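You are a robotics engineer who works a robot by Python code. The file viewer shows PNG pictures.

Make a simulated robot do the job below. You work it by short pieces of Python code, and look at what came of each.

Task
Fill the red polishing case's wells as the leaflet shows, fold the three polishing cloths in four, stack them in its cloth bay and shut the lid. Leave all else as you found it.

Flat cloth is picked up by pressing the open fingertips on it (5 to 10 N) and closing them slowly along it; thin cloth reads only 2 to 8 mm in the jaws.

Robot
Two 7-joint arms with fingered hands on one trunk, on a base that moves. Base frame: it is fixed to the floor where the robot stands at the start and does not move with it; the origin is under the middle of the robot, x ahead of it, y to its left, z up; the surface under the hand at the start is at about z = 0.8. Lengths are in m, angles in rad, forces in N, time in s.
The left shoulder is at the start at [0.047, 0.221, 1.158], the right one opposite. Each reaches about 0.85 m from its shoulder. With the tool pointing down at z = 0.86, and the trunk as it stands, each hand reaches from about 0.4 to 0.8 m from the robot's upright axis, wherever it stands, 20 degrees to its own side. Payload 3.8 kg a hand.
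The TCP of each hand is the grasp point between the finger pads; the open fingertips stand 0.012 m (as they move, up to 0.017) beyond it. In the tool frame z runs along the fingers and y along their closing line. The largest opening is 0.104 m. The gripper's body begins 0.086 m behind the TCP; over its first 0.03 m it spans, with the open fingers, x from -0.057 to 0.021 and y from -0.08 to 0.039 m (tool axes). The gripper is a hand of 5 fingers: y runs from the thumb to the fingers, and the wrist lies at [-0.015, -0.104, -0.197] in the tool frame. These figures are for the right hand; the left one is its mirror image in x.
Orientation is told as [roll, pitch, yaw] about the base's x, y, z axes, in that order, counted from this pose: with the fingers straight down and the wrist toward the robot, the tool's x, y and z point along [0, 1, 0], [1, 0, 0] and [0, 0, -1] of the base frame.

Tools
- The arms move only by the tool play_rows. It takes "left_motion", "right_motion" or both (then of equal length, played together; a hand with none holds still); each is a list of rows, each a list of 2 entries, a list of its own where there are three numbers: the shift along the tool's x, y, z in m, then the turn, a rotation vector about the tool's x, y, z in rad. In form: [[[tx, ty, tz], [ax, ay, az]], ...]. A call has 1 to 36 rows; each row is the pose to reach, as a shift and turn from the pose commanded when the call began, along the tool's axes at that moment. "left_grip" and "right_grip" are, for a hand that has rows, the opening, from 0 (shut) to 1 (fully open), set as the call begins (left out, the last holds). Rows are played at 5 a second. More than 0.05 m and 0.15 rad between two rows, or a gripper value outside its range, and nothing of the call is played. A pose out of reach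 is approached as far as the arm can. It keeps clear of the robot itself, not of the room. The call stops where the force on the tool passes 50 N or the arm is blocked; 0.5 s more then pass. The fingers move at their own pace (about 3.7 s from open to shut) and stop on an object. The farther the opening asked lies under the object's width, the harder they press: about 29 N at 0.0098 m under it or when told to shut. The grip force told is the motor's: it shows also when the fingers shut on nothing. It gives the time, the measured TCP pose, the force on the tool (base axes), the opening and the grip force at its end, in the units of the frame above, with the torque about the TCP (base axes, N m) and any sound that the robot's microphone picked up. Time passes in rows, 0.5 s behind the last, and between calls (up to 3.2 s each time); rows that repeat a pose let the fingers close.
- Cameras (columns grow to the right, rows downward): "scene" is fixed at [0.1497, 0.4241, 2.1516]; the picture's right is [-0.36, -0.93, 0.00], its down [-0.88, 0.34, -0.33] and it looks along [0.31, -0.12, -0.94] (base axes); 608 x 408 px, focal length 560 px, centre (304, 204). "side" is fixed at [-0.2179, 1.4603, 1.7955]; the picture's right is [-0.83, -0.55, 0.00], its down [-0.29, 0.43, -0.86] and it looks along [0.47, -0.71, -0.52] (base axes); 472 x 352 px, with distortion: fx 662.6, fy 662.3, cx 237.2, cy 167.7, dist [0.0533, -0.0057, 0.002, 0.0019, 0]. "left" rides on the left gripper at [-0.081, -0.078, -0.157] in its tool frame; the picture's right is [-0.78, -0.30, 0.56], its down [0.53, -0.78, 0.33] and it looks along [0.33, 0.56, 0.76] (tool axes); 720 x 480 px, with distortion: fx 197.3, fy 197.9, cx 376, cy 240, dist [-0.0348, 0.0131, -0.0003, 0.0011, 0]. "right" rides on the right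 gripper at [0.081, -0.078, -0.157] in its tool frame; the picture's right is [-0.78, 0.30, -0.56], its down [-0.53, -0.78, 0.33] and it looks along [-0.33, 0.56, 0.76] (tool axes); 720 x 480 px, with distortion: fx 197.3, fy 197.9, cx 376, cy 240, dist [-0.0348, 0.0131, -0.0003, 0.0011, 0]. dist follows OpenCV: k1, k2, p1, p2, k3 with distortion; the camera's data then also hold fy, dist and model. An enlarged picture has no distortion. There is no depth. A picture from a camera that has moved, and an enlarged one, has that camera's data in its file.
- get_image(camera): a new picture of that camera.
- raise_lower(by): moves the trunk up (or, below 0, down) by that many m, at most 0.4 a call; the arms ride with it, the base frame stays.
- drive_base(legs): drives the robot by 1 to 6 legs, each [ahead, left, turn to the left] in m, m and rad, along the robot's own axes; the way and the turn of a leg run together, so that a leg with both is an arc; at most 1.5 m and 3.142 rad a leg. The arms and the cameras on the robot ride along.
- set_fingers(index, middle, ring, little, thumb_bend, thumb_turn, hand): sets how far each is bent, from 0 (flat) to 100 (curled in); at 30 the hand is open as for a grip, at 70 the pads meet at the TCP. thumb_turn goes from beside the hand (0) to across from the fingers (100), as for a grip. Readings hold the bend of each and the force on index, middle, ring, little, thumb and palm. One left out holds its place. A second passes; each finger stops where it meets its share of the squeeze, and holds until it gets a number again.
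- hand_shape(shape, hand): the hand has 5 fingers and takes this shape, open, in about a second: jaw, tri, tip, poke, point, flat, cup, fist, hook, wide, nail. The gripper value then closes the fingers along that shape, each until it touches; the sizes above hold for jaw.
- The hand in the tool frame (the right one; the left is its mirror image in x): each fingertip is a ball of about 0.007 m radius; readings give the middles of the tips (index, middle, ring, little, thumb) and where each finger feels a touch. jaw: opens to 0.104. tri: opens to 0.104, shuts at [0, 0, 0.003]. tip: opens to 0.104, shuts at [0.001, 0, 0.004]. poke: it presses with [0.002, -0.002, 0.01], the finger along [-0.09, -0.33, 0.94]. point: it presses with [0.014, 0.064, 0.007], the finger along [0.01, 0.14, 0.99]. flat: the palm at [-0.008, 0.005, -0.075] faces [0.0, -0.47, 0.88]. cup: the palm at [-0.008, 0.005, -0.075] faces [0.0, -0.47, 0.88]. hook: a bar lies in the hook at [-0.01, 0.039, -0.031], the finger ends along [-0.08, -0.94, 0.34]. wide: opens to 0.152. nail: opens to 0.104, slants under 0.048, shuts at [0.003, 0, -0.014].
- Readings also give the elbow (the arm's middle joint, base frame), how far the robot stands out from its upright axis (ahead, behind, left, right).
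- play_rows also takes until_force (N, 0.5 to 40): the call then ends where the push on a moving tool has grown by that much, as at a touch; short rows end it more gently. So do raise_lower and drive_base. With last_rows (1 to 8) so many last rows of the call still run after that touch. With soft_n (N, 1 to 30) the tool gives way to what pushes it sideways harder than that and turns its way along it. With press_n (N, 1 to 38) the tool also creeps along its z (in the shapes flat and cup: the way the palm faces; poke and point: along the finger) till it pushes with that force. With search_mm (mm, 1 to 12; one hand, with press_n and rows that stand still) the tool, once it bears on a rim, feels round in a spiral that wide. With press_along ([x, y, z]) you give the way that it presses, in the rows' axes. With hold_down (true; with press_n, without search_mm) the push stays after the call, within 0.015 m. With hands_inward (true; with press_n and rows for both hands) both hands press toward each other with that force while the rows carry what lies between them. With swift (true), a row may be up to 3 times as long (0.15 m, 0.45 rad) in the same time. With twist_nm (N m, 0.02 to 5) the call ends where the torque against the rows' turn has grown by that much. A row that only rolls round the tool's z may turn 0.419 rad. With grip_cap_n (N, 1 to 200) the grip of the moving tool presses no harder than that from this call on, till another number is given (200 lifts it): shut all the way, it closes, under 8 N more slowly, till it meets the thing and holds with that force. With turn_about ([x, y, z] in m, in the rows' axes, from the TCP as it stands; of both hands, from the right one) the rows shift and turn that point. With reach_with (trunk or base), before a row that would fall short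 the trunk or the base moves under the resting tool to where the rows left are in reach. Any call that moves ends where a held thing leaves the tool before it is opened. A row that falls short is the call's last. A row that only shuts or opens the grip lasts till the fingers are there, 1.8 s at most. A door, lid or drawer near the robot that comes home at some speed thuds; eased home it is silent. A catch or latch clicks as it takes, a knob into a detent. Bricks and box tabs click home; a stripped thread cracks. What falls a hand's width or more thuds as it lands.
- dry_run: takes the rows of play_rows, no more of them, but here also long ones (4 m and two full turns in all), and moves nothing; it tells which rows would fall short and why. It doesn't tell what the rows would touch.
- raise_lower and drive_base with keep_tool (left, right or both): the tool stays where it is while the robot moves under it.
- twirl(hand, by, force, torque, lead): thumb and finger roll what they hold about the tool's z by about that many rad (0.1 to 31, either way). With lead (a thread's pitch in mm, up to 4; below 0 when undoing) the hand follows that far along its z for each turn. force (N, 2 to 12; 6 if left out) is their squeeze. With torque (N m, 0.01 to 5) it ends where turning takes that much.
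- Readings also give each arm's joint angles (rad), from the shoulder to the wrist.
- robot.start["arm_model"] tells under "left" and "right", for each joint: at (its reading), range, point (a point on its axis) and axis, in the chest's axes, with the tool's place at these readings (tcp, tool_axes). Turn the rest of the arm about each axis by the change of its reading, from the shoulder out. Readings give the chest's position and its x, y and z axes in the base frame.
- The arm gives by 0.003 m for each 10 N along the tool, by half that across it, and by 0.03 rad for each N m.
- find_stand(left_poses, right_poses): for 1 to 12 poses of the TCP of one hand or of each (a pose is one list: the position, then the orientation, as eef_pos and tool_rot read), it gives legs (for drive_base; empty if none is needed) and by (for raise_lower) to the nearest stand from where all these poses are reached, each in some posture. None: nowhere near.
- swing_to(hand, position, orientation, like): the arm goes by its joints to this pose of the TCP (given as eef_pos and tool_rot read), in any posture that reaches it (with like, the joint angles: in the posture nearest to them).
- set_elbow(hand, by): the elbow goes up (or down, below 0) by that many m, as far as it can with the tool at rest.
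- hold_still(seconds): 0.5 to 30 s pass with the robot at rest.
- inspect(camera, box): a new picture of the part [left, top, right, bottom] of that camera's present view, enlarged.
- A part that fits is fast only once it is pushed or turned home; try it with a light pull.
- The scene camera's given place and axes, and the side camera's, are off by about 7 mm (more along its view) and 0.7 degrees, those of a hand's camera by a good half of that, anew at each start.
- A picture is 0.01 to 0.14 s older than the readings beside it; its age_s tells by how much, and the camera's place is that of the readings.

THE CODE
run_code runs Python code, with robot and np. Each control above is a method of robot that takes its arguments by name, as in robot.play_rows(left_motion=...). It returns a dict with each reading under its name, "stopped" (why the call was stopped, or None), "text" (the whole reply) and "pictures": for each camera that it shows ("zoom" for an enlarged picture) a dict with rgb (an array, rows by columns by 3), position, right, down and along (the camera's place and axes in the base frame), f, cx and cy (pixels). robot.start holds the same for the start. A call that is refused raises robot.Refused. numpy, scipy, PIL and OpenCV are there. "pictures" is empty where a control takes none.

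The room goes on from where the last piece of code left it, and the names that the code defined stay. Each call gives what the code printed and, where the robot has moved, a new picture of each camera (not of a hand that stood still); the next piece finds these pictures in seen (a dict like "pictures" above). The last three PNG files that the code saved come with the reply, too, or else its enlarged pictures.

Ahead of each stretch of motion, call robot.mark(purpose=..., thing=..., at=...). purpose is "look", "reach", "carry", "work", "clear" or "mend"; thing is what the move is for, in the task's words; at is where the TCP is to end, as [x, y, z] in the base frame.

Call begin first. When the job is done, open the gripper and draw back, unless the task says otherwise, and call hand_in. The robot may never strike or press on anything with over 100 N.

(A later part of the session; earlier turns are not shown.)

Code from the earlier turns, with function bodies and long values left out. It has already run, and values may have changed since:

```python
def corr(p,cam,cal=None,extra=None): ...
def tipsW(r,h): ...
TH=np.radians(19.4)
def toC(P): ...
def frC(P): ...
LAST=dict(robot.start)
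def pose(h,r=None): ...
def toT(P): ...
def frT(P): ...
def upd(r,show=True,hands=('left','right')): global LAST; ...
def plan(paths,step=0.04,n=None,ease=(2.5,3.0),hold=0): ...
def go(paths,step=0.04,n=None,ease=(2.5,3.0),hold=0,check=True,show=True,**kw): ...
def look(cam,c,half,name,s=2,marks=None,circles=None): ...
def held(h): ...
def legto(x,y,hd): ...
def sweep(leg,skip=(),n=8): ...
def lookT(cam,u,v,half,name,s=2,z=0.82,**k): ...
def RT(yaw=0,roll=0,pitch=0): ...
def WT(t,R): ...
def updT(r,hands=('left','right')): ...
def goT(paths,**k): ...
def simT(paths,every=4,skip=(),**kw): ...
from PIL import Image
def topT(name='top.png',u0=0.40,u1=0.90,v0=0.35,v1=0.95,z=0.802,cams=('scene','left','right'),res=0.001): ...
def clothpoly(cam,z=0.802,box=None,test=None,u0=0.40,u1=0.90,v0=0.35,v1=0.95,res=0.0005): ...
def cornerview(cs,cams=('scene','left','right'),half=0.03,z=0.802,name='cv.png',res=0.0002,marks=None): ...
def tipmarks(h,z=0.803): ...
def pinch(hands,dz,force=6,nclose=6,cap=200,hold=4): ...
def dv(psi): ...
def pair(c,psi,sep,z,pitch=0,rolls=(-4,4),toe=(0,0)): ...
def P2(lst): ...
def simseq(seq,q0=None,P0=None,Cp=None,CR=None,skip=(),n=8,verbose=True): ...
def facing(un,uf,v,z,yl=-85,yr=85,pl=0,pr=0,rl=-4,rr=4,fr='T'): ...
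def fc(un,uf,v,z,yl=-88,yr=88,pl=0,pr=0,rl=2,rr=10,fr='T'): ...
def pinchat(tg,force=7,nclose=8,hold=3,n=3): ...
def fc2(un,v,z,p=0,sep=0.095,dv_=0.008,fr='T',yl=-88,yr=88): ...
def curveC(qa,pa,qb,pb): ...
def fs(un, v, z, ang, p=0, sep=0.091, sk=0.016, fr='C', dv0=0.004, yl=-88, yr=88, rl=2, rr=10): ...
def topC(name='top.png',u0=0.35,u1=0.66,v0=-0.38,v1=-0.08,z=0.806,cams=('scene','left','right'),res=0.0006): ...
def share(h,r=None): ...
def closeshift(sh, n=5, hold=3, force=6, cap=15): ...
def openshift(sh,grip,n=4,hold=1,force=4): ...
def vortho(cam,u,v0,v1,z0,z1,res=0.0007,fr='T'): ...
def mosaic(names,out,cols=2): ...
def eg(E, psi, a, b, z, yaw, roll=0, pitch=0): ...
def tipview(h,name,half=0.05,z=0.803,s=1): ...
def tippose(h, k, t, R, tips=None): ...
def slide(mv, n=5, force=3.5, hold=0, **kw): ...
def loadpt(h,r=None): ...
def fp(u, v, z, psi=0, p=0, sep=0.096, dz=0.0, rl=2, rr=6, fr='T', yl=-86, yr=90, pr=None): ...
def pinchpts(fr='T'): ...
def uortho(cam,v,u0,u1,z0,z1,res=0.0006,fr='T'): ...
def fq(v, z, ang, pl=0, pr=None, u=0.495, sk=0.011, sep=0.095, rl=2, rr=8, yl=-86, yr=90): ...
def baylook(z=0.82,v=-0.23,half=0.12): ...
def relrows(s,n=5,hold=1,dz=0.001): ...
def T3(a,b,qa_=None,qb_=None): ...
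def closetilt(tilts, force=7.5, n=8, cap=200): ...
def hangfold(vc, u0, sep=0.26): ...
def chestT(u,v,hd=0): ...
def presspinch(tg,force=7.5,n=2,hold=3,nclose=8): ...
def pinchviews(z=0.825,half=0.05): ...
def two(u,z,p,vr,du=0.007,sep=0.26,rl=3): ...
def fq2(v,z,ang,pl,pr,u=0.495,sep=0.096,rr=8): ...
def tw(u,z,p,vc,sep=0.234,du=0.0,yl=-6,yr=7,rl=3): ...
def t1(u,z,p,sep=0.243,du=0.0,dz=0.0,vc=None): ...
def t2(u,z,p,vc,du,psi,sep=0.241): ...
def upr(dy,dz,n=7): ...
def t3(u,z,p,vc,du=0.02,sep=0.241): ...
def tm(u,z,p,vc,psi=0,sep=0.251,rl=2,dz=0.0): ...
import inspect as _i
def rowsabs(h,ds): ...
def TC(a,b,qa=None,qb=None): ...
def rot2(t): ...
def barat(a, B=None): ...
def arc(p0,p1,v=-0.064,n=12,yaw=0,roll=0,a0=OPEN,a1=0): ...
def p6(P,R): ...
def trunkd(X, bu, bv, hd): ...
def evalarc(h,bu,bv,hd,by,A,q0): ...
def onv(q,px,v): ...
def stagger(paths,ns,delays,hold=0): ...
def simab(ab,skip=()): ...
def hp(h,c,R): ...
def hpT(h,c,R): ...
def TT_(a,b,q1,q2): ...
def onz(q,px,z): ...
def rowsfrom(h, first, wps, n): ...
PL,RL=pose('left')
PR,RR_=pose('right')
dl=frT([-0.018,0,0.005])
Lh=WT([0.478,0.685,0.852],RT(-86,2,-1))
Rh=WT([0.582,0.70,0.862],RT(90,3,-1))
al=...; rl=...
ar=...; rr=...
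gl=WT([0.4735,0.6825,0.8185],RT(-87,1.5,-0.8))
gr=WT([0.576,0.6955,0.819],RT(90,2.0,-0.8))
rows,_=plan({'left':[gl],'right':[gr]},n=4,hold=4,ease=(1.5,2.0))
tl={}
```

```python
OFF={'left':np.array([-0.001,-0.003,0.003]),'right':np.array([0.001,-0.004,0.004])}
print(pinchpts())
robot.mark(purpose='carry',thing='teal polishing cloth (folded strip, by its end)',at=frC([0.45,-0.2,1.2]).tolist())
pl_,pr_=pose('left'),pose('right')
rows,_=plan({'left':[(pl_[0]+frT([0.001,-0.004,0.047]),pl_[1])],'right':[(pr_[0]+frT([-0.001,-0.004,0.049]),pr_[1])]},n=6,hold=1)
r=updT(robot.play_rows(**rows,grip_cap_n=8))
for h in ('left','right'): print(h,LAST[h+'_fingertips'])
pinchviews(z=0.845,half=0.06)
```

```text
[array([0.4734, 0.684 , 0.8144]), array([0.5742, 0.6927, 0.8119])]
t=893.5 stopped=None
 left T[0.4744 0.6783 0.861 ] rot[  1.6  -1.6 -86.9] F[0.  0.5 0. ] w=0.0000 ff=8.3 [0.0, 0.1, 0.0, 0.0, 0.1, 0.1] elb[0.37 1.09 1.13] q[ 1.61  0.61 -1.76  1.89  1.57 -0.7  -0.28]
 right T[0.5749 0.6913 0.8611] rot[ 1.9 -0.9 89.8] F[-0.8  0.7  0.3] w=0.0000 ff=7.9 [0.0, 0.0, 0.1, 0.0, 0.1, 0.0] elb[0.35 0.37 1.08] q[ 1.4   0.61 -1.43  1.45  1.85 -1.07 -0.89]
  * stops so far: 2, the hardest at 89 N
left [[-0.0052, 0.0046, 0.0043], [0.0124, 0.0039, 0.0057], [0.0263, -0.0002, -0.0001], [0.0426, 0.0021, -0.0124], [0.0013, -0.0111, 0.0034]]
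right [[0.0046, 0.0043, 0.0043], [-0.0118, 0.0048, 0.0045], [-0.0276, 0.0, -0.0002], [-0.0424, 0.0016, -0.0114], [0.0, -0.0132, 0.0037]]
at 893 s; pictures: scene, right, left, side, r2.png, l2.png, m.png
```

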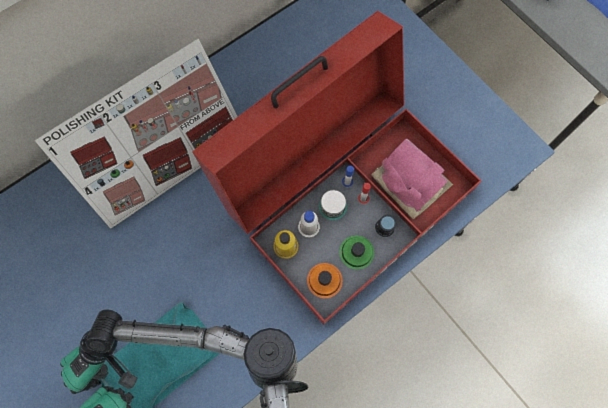

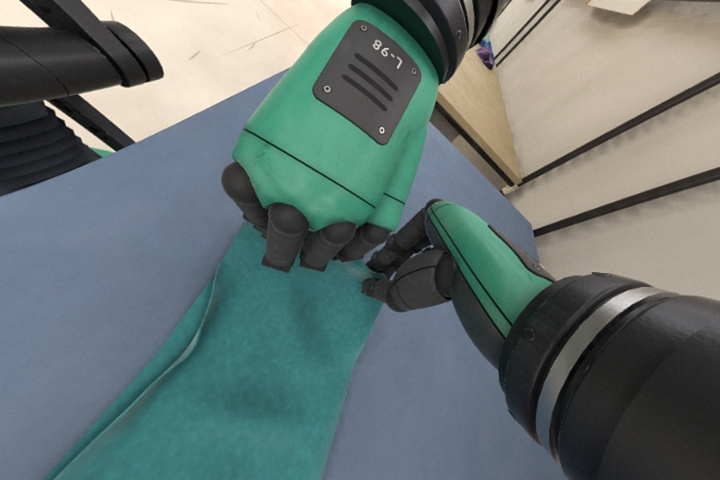

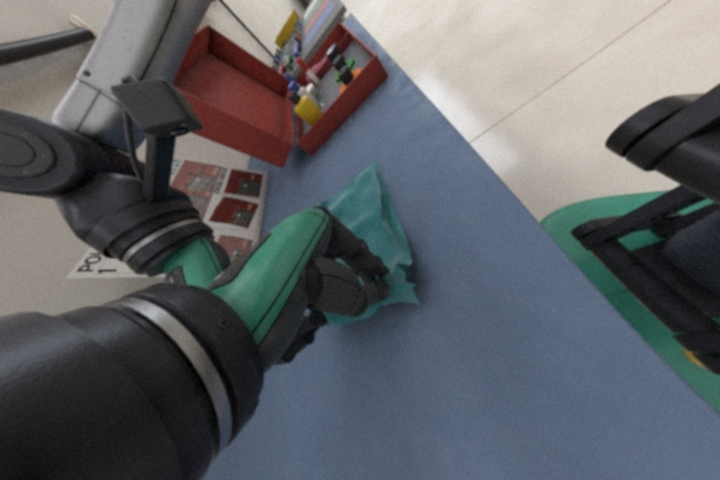

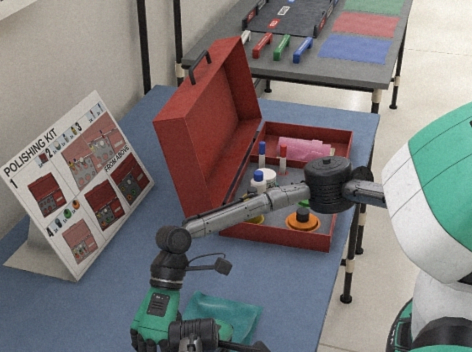

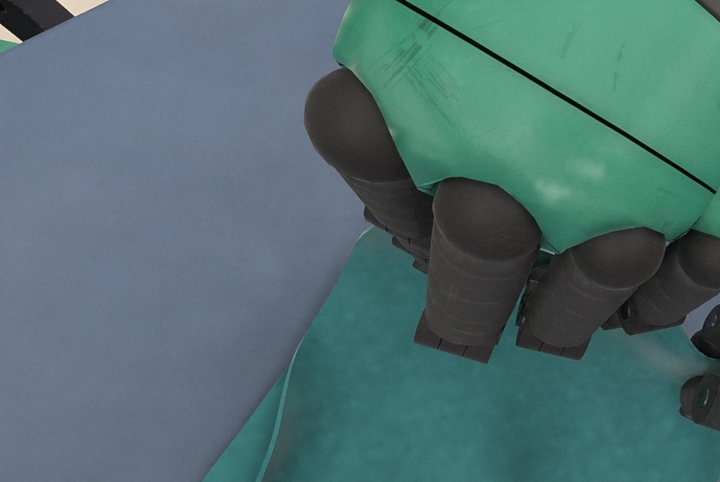

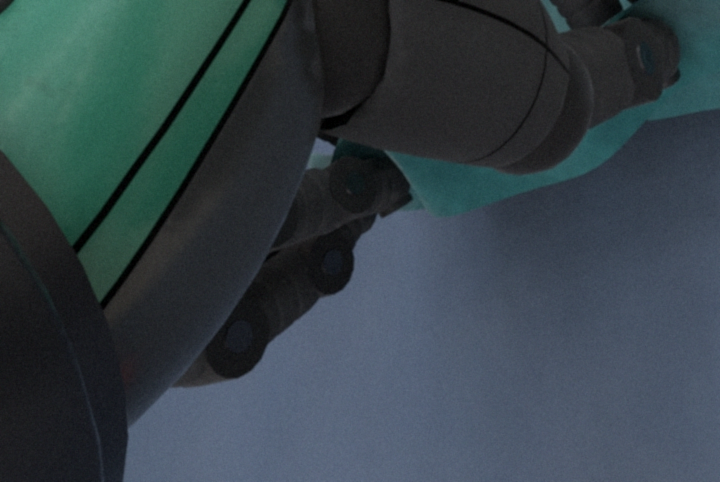

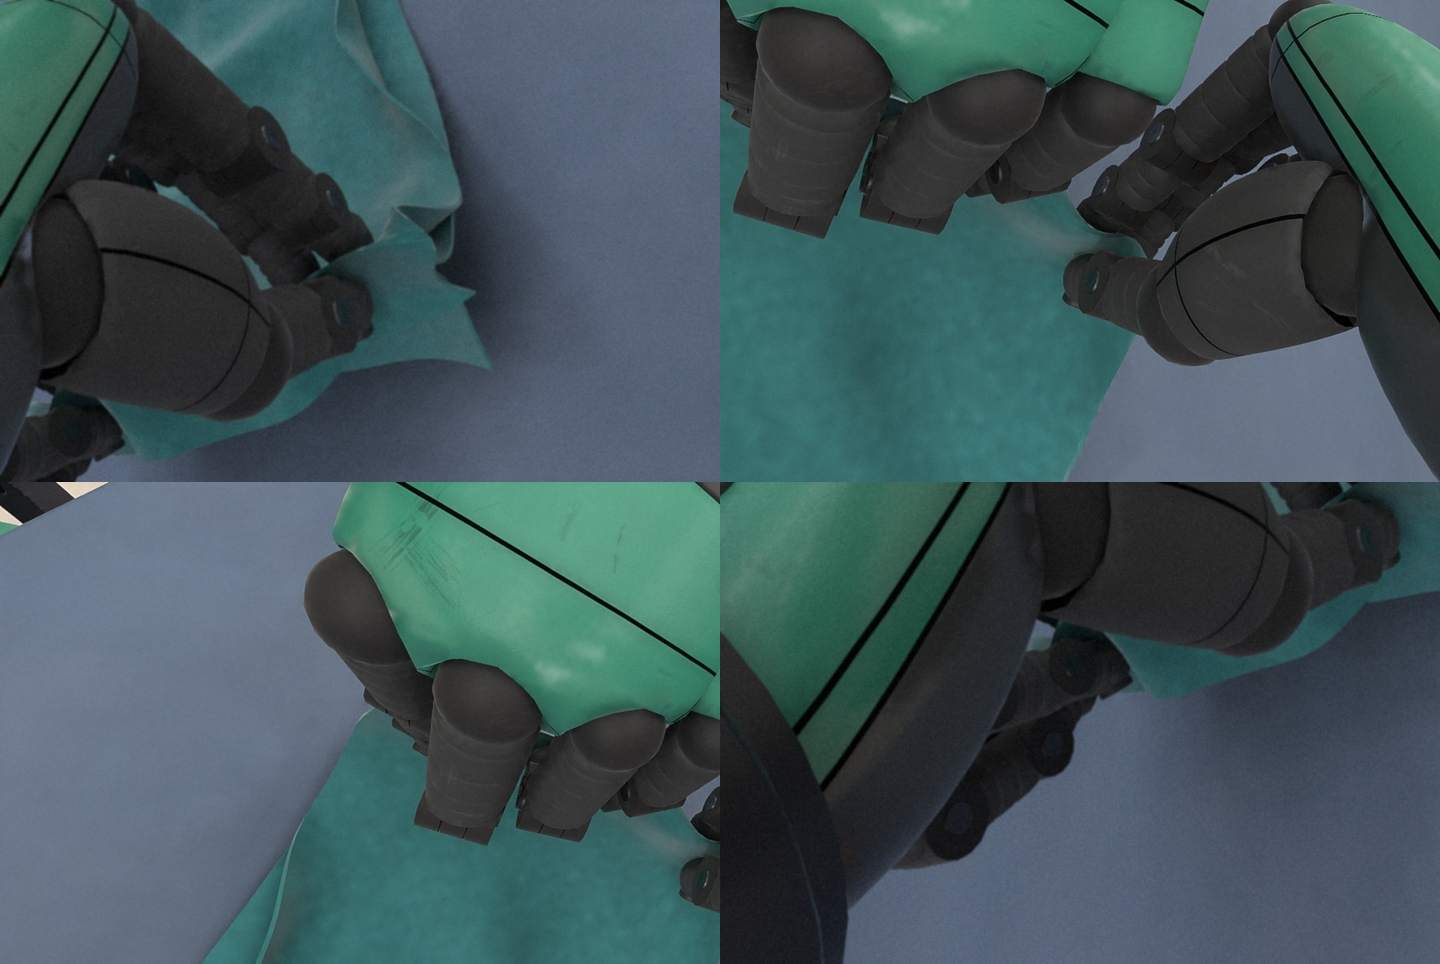

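```python
a,b=pinchpts(); print(a,b,np.linalg.norm(a-b))
SEP=0.099
path=[fp(0.524,0.668,0.95,2,-4,SEP,rr=4,yl=-88,yr=88),fp(0.524,0.672,1.08,0,-13,SEP,rr=8),fp(0.526,0.688,1.21,0,-22,SEP,rr=10)]
simT(P2(path),step=0.035)
goT(P2(path),step=0.035,hold=1)
for h in ('left','right'): print(h,LAST[h+'_fingertips'])
a,b=pinchpts(); print(a,b,np.linalg.norm(a-b))
ims=[uortho(c,0.688,0.40,0.68,0.88,1.25,res=0.0007) for c in ('left','right')]
Image.fromarray(np.concatenate(ims,1)).save('v.png')
qa=lookT('left',0.52,0.688,0.11,'l.png',s=1.0,z=1.0); qb=lookT('right',0.52,0.688,0.11,'r.png',s=1.0,z=1.0)
lookT('side',0.52,0.688,0.16,'s.png',s=1.36,z=1.05); lookT('left',0.52,0.688,0.09,'l2.png',s=1.0,z=1.18)
mosaic(['l.png','r.png','s.png','l2.png'],'m.png'); Image.open('v.png').save('v2.png')
```

```text
[0.4733 0.6812 0.8579] [0.5737 0.6874 0.8571] 0.10060774201666854
sim rows 13 err 0.000 room (0.117, 'right', 0, 'table', 'hand') hands (0.026, 0, 'hand', 'cam') {'left': array([ 1.92,  0.74, -1.24,  1.84,  2.16, -0.99, -0.34]), 'right': array([ 1.79,  0.55, -1.1 ,  1.2 ,  2.3 , -1.45, -0.67])}
t=896.7 stopped=None
 left T[0.4777 0.6861 1.2136] rot[  2.1 -22.  -87.2] F[0.4 0.2 0.3] w=0.0000 ff=8.0 [0.1, 0.1, 0.0, 0.1, 0.1, 0.0] elb[0.34 1.12 1.22] q[ 1.93  0.74 -1.25  1.83  2.17 -0.98 -0.35]
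 right T[0.5769 0.6907 1.2146] rot[ 10.6 -21.7  86.1] F[-1.4  0.9  0.1] w=0.0000 ff=7.9 [0.0, 0.1, 0.0, 0.0, 0.0, 0.0] elb[0.36 0.38 1.2 ] q[ 1.8   0.56 -1.12  1.2   2.32 -1.44 -0.67]
  * stops so far: 2, the hardest at 89 N
left [[-0.0052, 0.0046, 0.0043], [0.0123, 0.0056, 0.0057], [0.0263, -0.0002, -0.0001], [0.0426, 0.0021, -0.0124], [0.0001, -0.0114, 0.0025]]
right [[0.0046, 0.0043, 0.0043], [-0.0118, 0.0048, 0.0045], [-0.0276, 0.0, -0.0002], [-0.0424, 0.0016, -0.0114], [0.0, -0.0132, 0.0037]]
[0.4768 0.6877 1.2097] [0.575  0.6885 1.2096] 0.09826099673178003
at 897 s; pictures: scene, right, left, side, l2.png, m.png, v2.png
```

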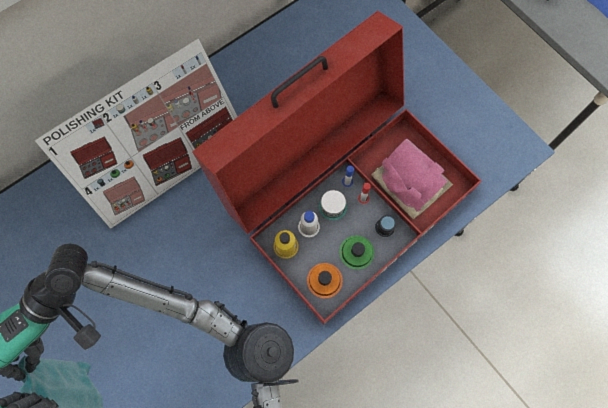

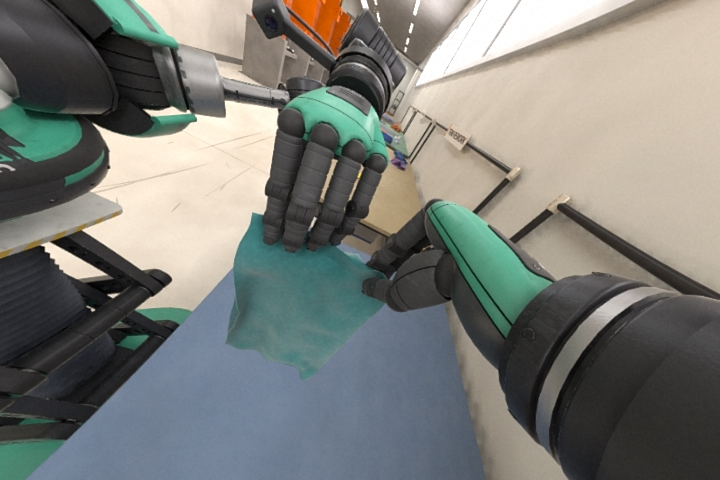

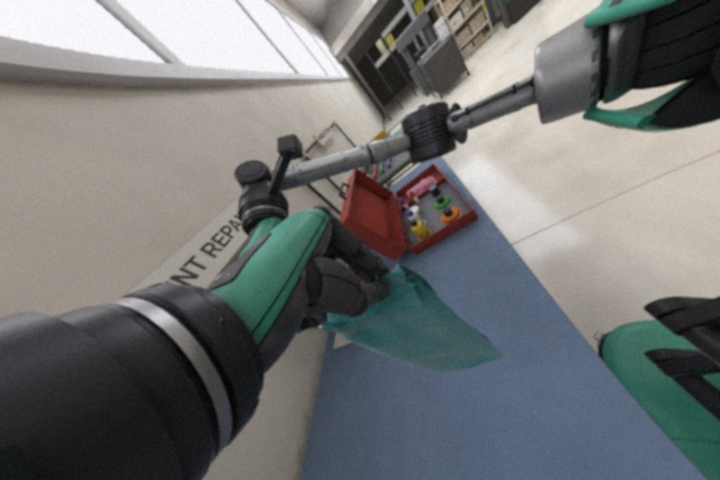

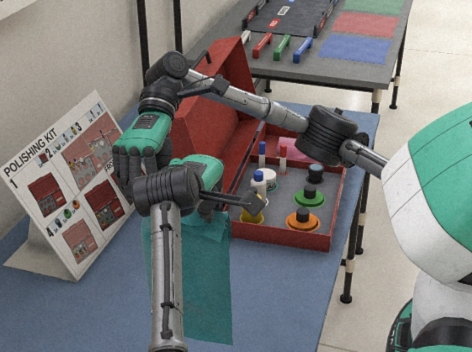

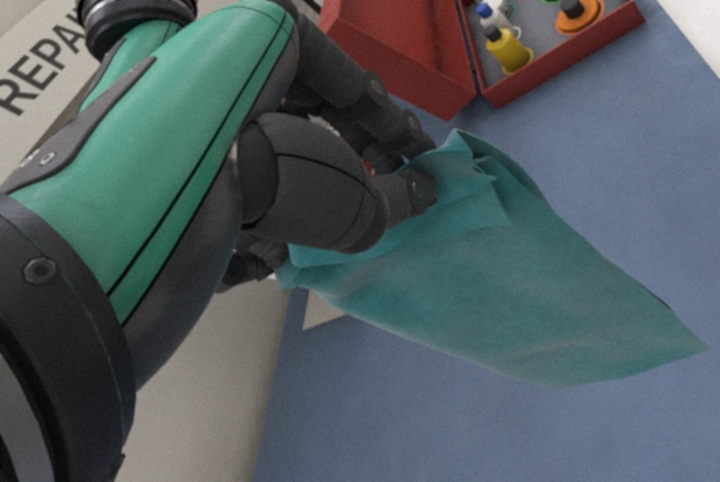

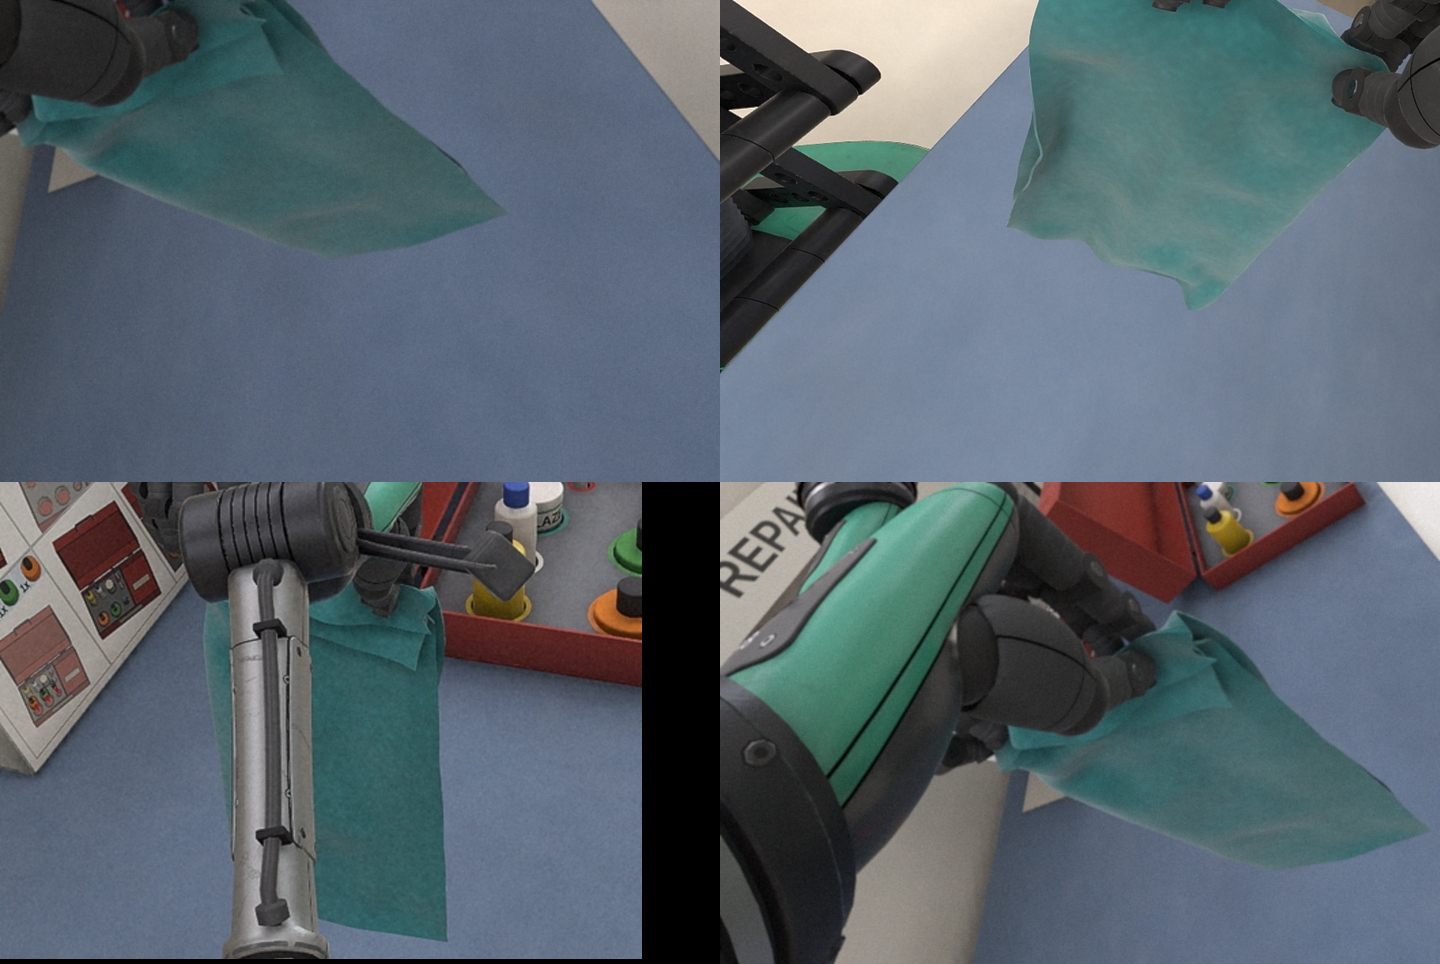

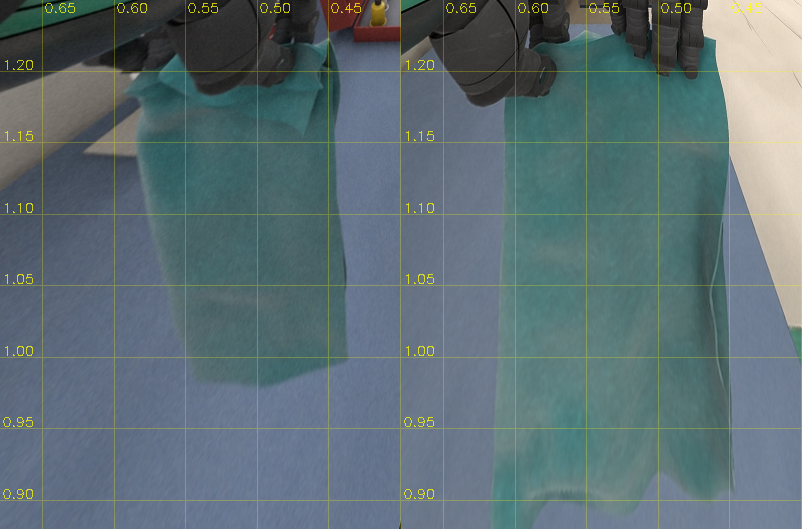

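```python
qL=corr(qa,'left'); qR=corr(qb,'right')
print('near bottom corner',TT_((507,212),(289,227),qL,qR))
bC=frC([0.022,-0.16,0]); leg=legto(bC[0],bC[1],TH); print(leg); sweep(leg,n=6)
upd(robot.drive_base(legs=[leg]),False)
a,b=pinchpts('C'); print(a,b, toC([*LAST['robot x, y, heading'][:2],0]))
for h in ('left','right'): print(h,LAST[h+'_fingertips'])
vv=(a[1]+b[1])/2
ims=[uortho(c,vv,0.36,0.62,0.88,1.25,res=0.0007,fr='C') for c in ('left','right','side')]
Image.fromarray(np.concatenate(ims,1)).save('v.png')
zl=look('left',frC([0.485,vv,0.97]),0.09,'l.png',1); zr=look('right',frC([0.485,vv,0.97]),0.09,'r.png',1); zs=look('side',frC([0.485,vv,0.97]),0.11,'s.png',1.36); zc=look('scene',frC([0.485,vv,0.92]),0.12,'c.png',1.18)
mosaic(['l.png','r.png','s.png','c.png'],'m.png'); Image.open('v.png').save('v2.png')
```

```text
near bottom corner (array([0.45  , 0.6873, 0.9398]), 0.0045)
[-0.04757675545650068, -0.8865517192475523, 0.06859387488689989]
0.17 [0.053 0.581] leg 0.814 [('left', array([0.5 , 0.52, 1.21]), [('table', 0.351, 'upper'), ('lid', 0.369, 'fing')]), ('right', array([0.59, 0.52, 1.21]), [('lid', 0.239, 'wrist'), ('by', 0.278, 'elbow')])]
0.33 [0.045 0.433] leg 0.672 [('left', array([0.48, 0.38, 1.21]), [('lid', 0.277, 'fing'), ('table', 0.355, 'upper')]), ('right', array([0.58, 0.38, 1.21]), [('lid', 0.195, 'hand'), ('bw', 0.281, 'elbow')])]
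0.50 [0.039 0.285] leg 0.532 [('left', array([0.47, 0.23, 1.21]), [('lid', 0.235, 'fing'), ('by', 0.332, 'fing')]), ('right', array([0.57, 0.24, 1.21]), [('lid', 0.153, 'fing'), ('penR', 0.274, 'elbow')])]
0.67 [0.034 0.137] leg 0.394 [('left', array([0.46, 0.09, 1.21]), [('lid', 0.243, 'fing'), ('by', 0.312, 'thumb')]), ('right', array([0.56, 0.09, 1.21]), [('lid', 0.157, 'fing'), ('case', 0.289, 'elbow')])]
0.83 [ 0.031 -0.011] leg 0.262 [('left', array([ 0.45, -0.05,  1.21]), [('lid', 0.251, 'fing'), ('penR', 0.319, 'thumb')]), ('right', array([ 0.55, -0.05,  1.21]), [('lid', 0.163, 'fing'), ('case', 0.292, 'elbow')])]
1.00 [ 0.03  -0.159] leg 0.143 [('left', array([ 0.44, -0.19,  1.21]), [('lid', 0.258, 'fing'), ('penR', 0.316, 'thumb')]), ('right', array([ 0.54, -0.19,  1.21]), [('lid', 0.169, 'fing'), ('penB', 0.327, 'fing')])]
[ 0.4339 -0.2146  1.2097] [ 0.5321 -0.2136  1.2098] [ 0.0223 -0.1715  0.    ]
left [[-0.0052, 0.0046, 0.0043], [0.0123, 0.0056, 0.0057], [0.0263, -0.0002, -0.0001], [0.0426, 0.0021, -0.0124], [0.0001, -0.0114, 0.0025]]
right [[0.0046, 0.0043, 0.0043], [-0.0118, 0.0048, 0.0045], [-0.0276, 0.0, -0.0002], [-0.0424, 0.0016, -0.0114], [0.0, -0.0132, 0.0037]]
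at 903 s; pictures: scene, right, left, side, c.png, m.png, v2.png
```

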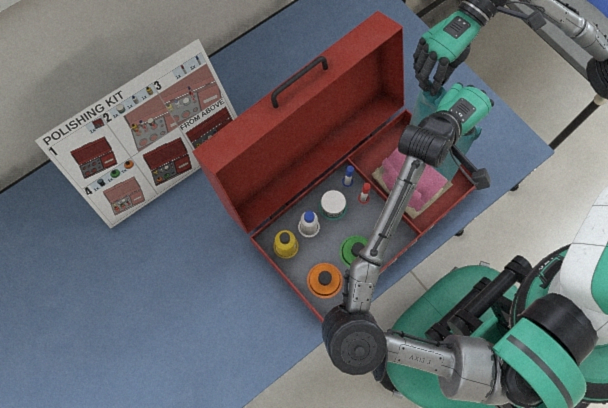

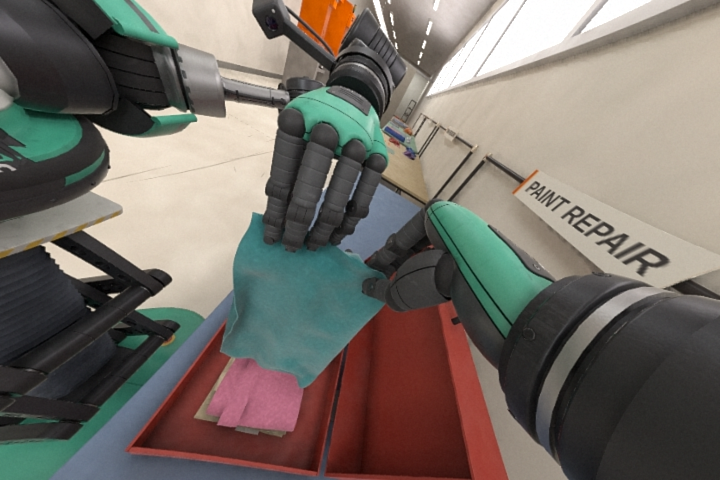

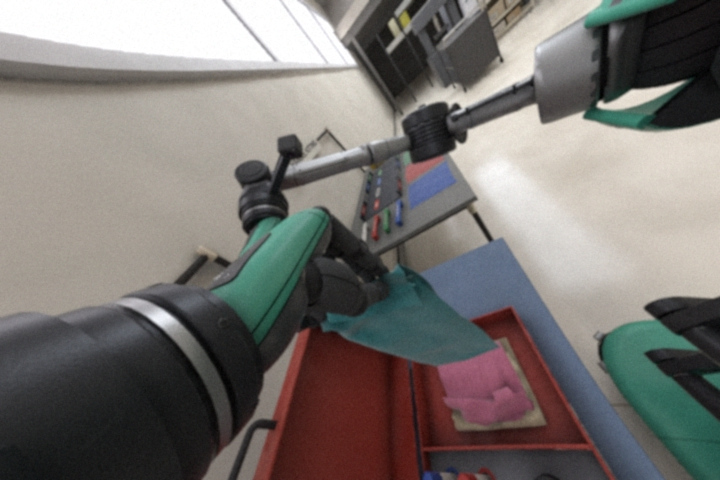

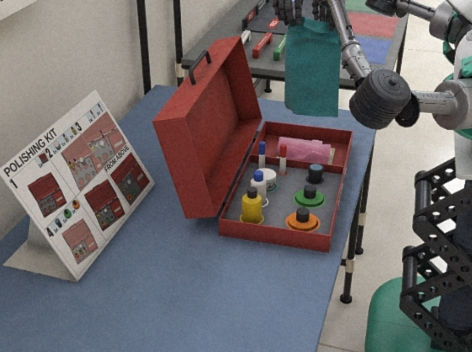

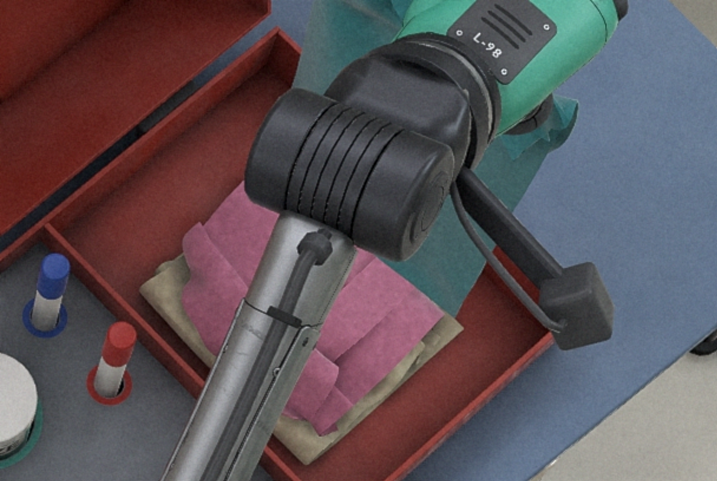

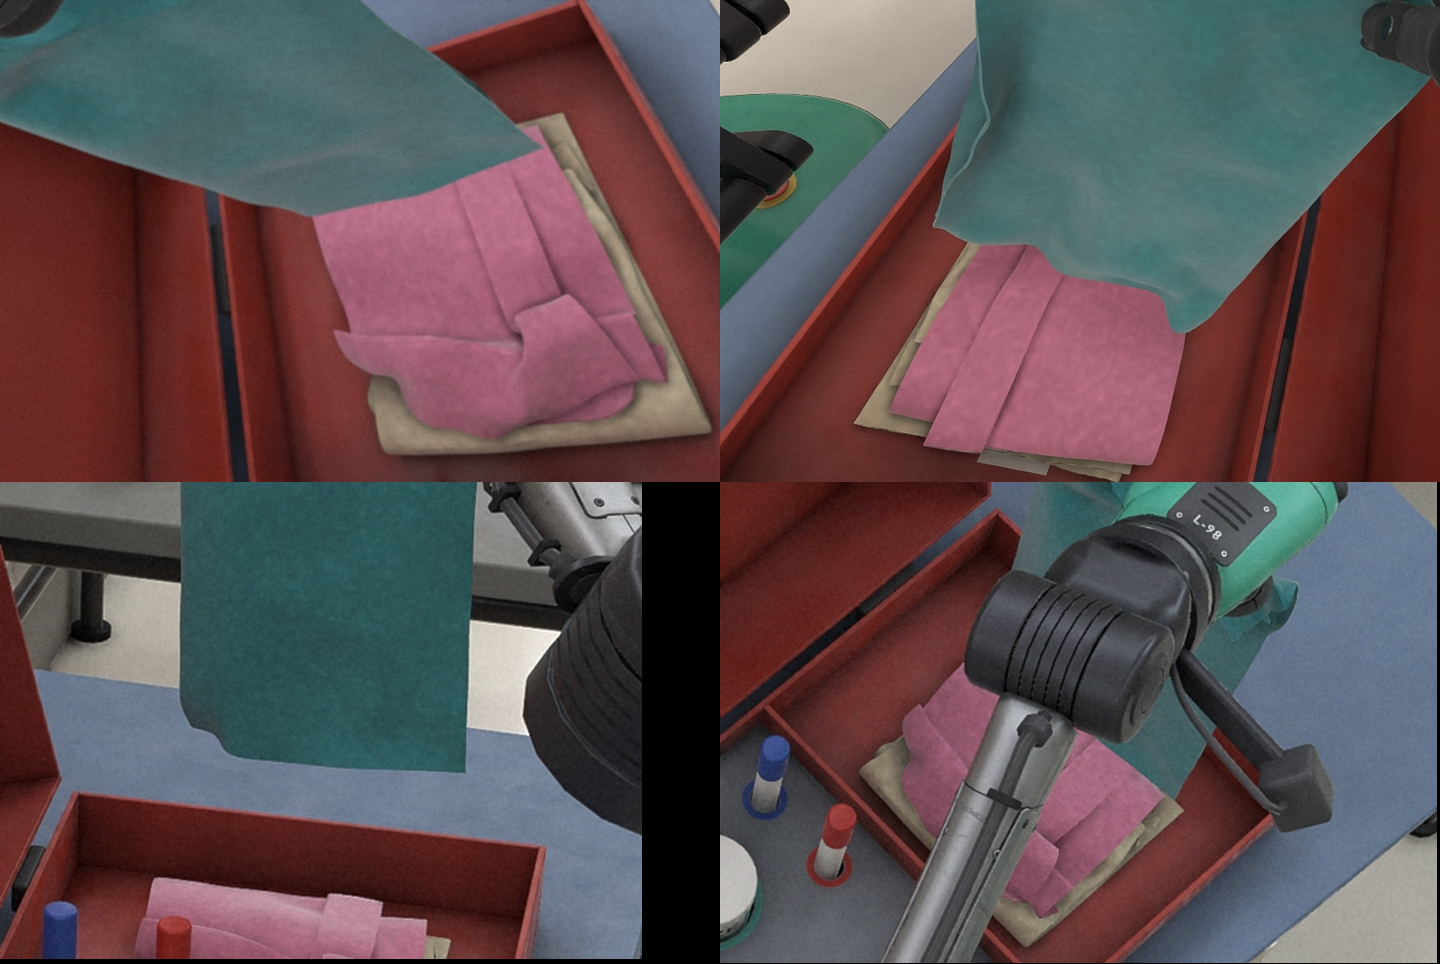

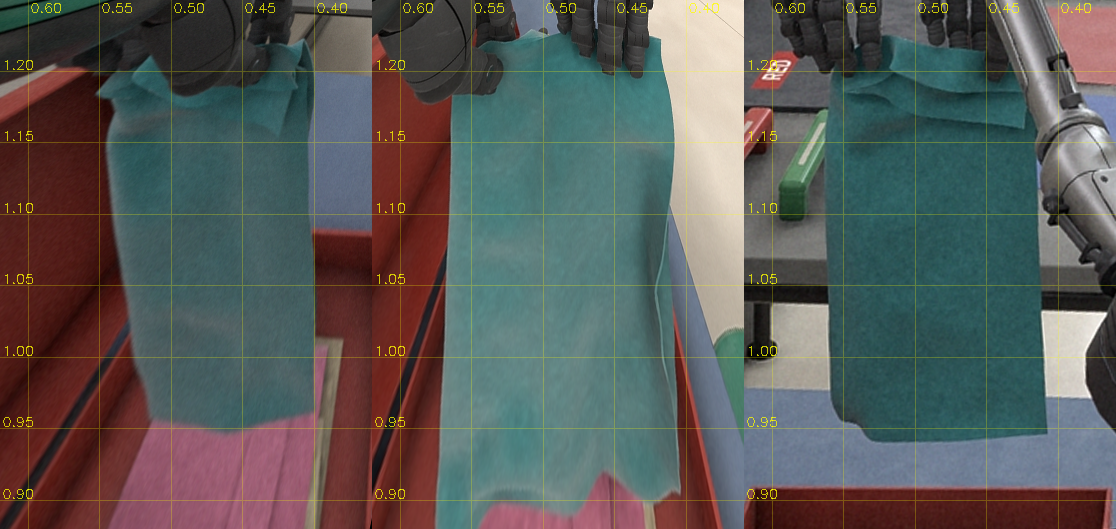

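```python
U=0.497; S=0.098
A=[fq2(-0.165,1.165,90,-18,-20,u=0.492,sep=S,rr=10),fq2(-0.139,1.125,90,-14,-17,u=U,sep=S,rr=9),fq2(-0.143,1.104,90,-12,-16,u=U,sep=S,rr=9)]
B=[fq2(-0.172,1.083,90,-11,-14,u=U,sep=S),fq2(-0.22,1.045,90,-10,-10,u=U,sep=S),fq2(-0.272,1.0,90,-9,-6,u=U,sep=S)]
simT(P2(A+B),step=0.02)
robot.mark(purpose='work',thing='teal polishing cloth (second fold, on the stack in the cloth bay)',at=frC([0.45,-0.195,0.86]).tolist())
go(P2(A+B),step=0.02,hold=1,show=False); print(pinchpts('C'),LAST['stopped'])
baylook(z=0.86,v=-0.21,half=0.12)
topC('top.png',0.38,0.64,-0.34,-0.10,z=0.84,cams=('scene','left'),res=0.0005); Image.open('m.png').save('m.png')
```

```text
sim rows 18 err 0.000 room (0.088, 'right', 16, 'lid', 'hand') hands (0.033, 15, 'fing', 'thumb') {'left': array([ 1.75,  0.53, -1.55,  1.84,  1.78, -0.81, -0.26]), 'right': array([ 1.59,  0.69, -1.32,  1.35,  2.12, -1.37, -0.9 ])}
[array([ 0.4487, -0.2721,  0.9997]), array([ 0.5461, -0.2714,  0.9996])] None
at 907 s; pictures: scene, right, left, side, c.png, top.png, m.png
```

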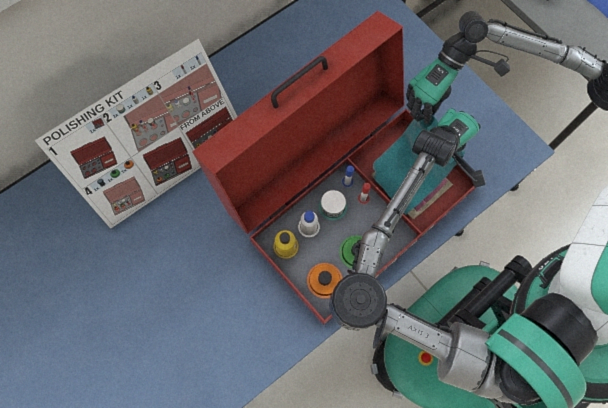

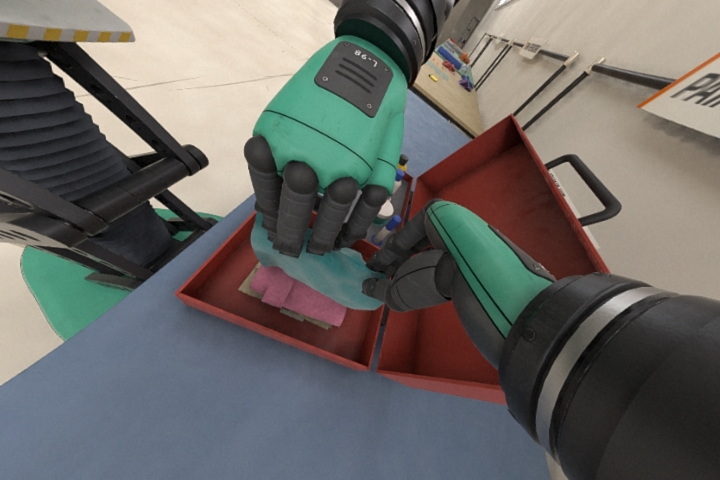

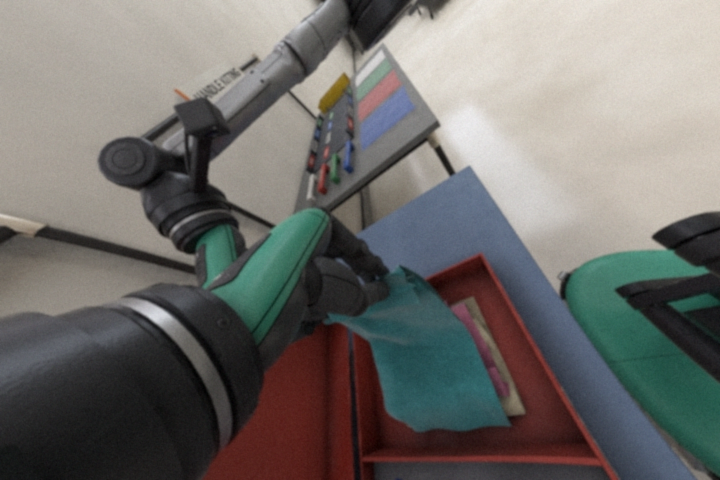

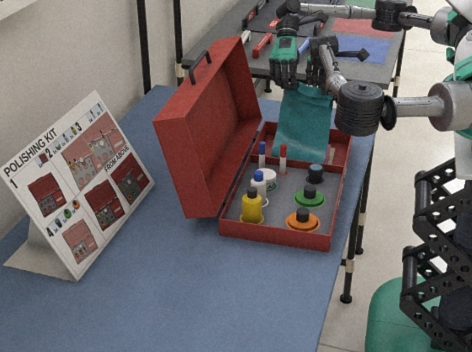

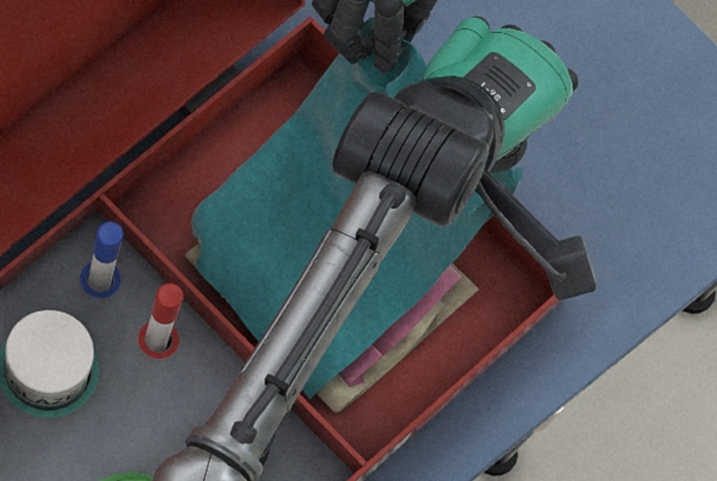

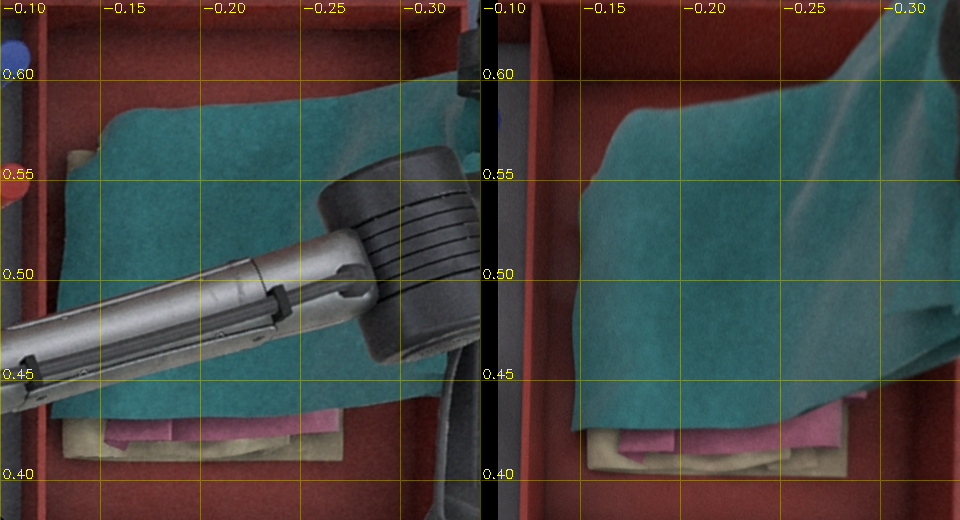

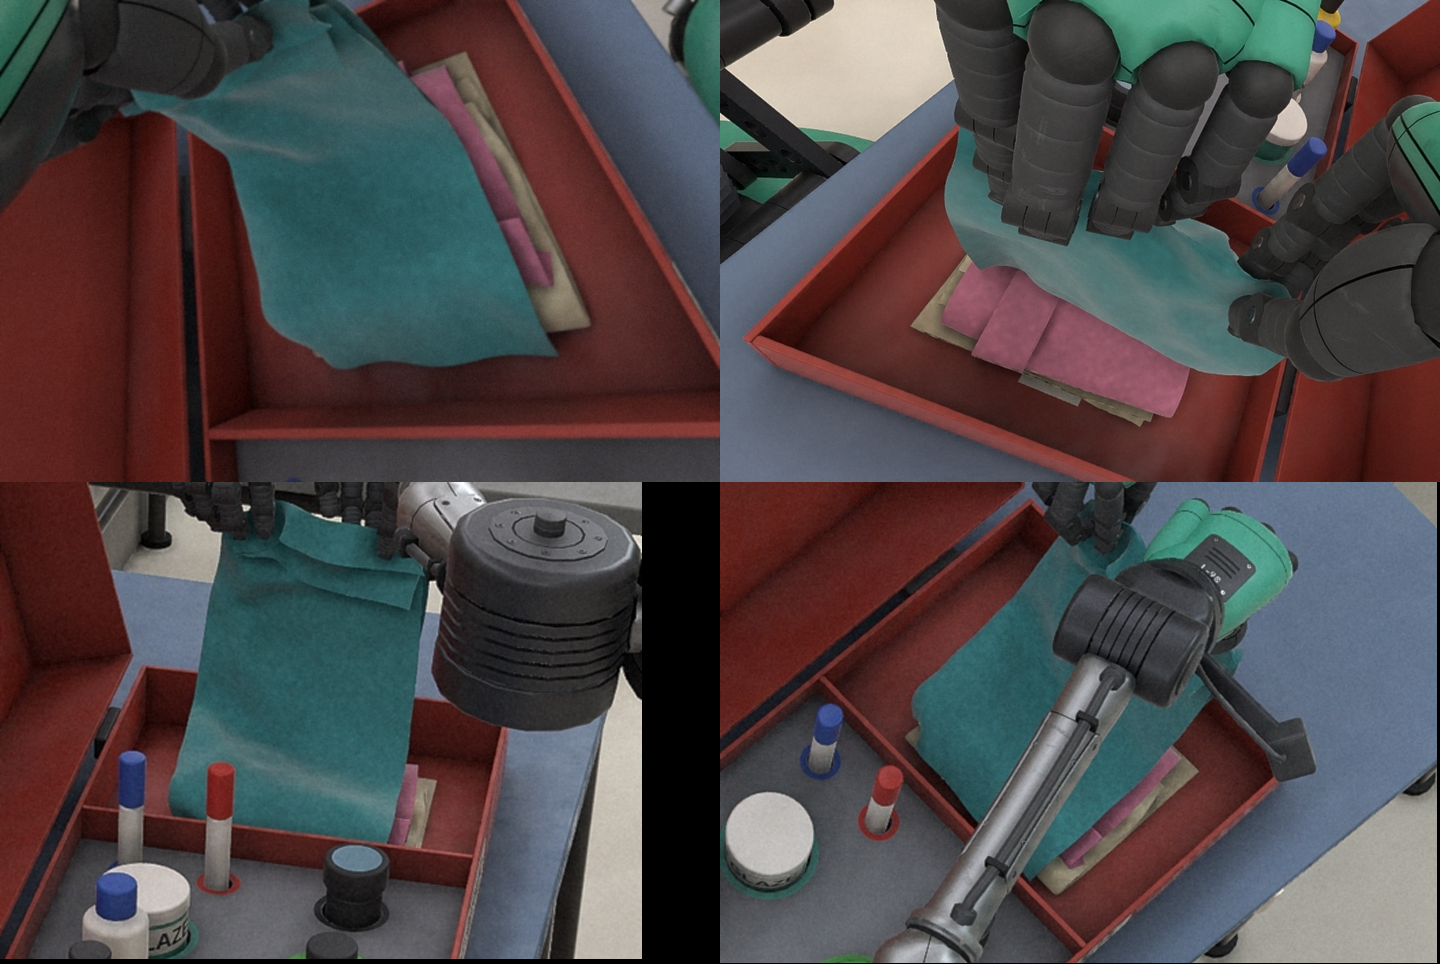

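```python
Cc=[fq2(-0.283,0.962,90,-6,-4,u=U,sep=S),fq2(-0.256,0.939,90,-1,-5,u=U,sep=S),fq2(-0.216,0.926,90,3,-8,u=U,sep=S),fq2(-0.176,0.913,90,6,-10,u=U,sep=S)]
simT(P2(Cc),step=0.018)
go(P2(Cc),step=0.018,hold=1,show=False); print(pinchpts('C'),LAST['stopped'])
for h in ('left','right'): print(h,LAST[h+'_wrist_force'],LAST[h+'_fingertips'])
baylook(z=0.86,v=-0.19,half=0.10)
topC('top.png',0.38,0.64,-0.34,-0.10,z=0.84,cams=('scene','left','right'),res=0.0005); Image.open('m.png').save('m.png')
```

```text
sim rows 12 err 0.000 room (0.063, 'right', 10, 'lid', 'wrist') hands (0.028, 10, 'fing', 'thumb') {'left': array([ 1.73,  0.66, -1.7 ,  1.9 ,  1.68, -0.93, -0.32]), 'right': array([ 1.43,  0.51, -1.35,  1.29,  2.04, -1.14, -0.92])}
[array([ 0.448 , -0.1765,  0.9125]), array([ 0.5464, -0.1762,  0.9129])] None
left [0.2, 0.3, 0.2] [[-0.0066, 0.0034, 0.0037], [0.0114, 0.0037, 0.0051], [0.0263, -0.0002, -0.0001], [0.0426, 0.0021, -0.0124], [0.0011, -0.0114, 0.004]]
right [-0.9, 0.2, 0.3] [[0.0046, 0.0037, 0.0039], [-0.0118, 0.0048, 0.0045], [-0.0276, 0.0, -0.0002], [-0.0424, 0.0016, -0.0114], [0.0, -0.0132, 0.0037]]
at 910 s; pictures: scene, right, left, side, c.png, top.png, m.png
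```

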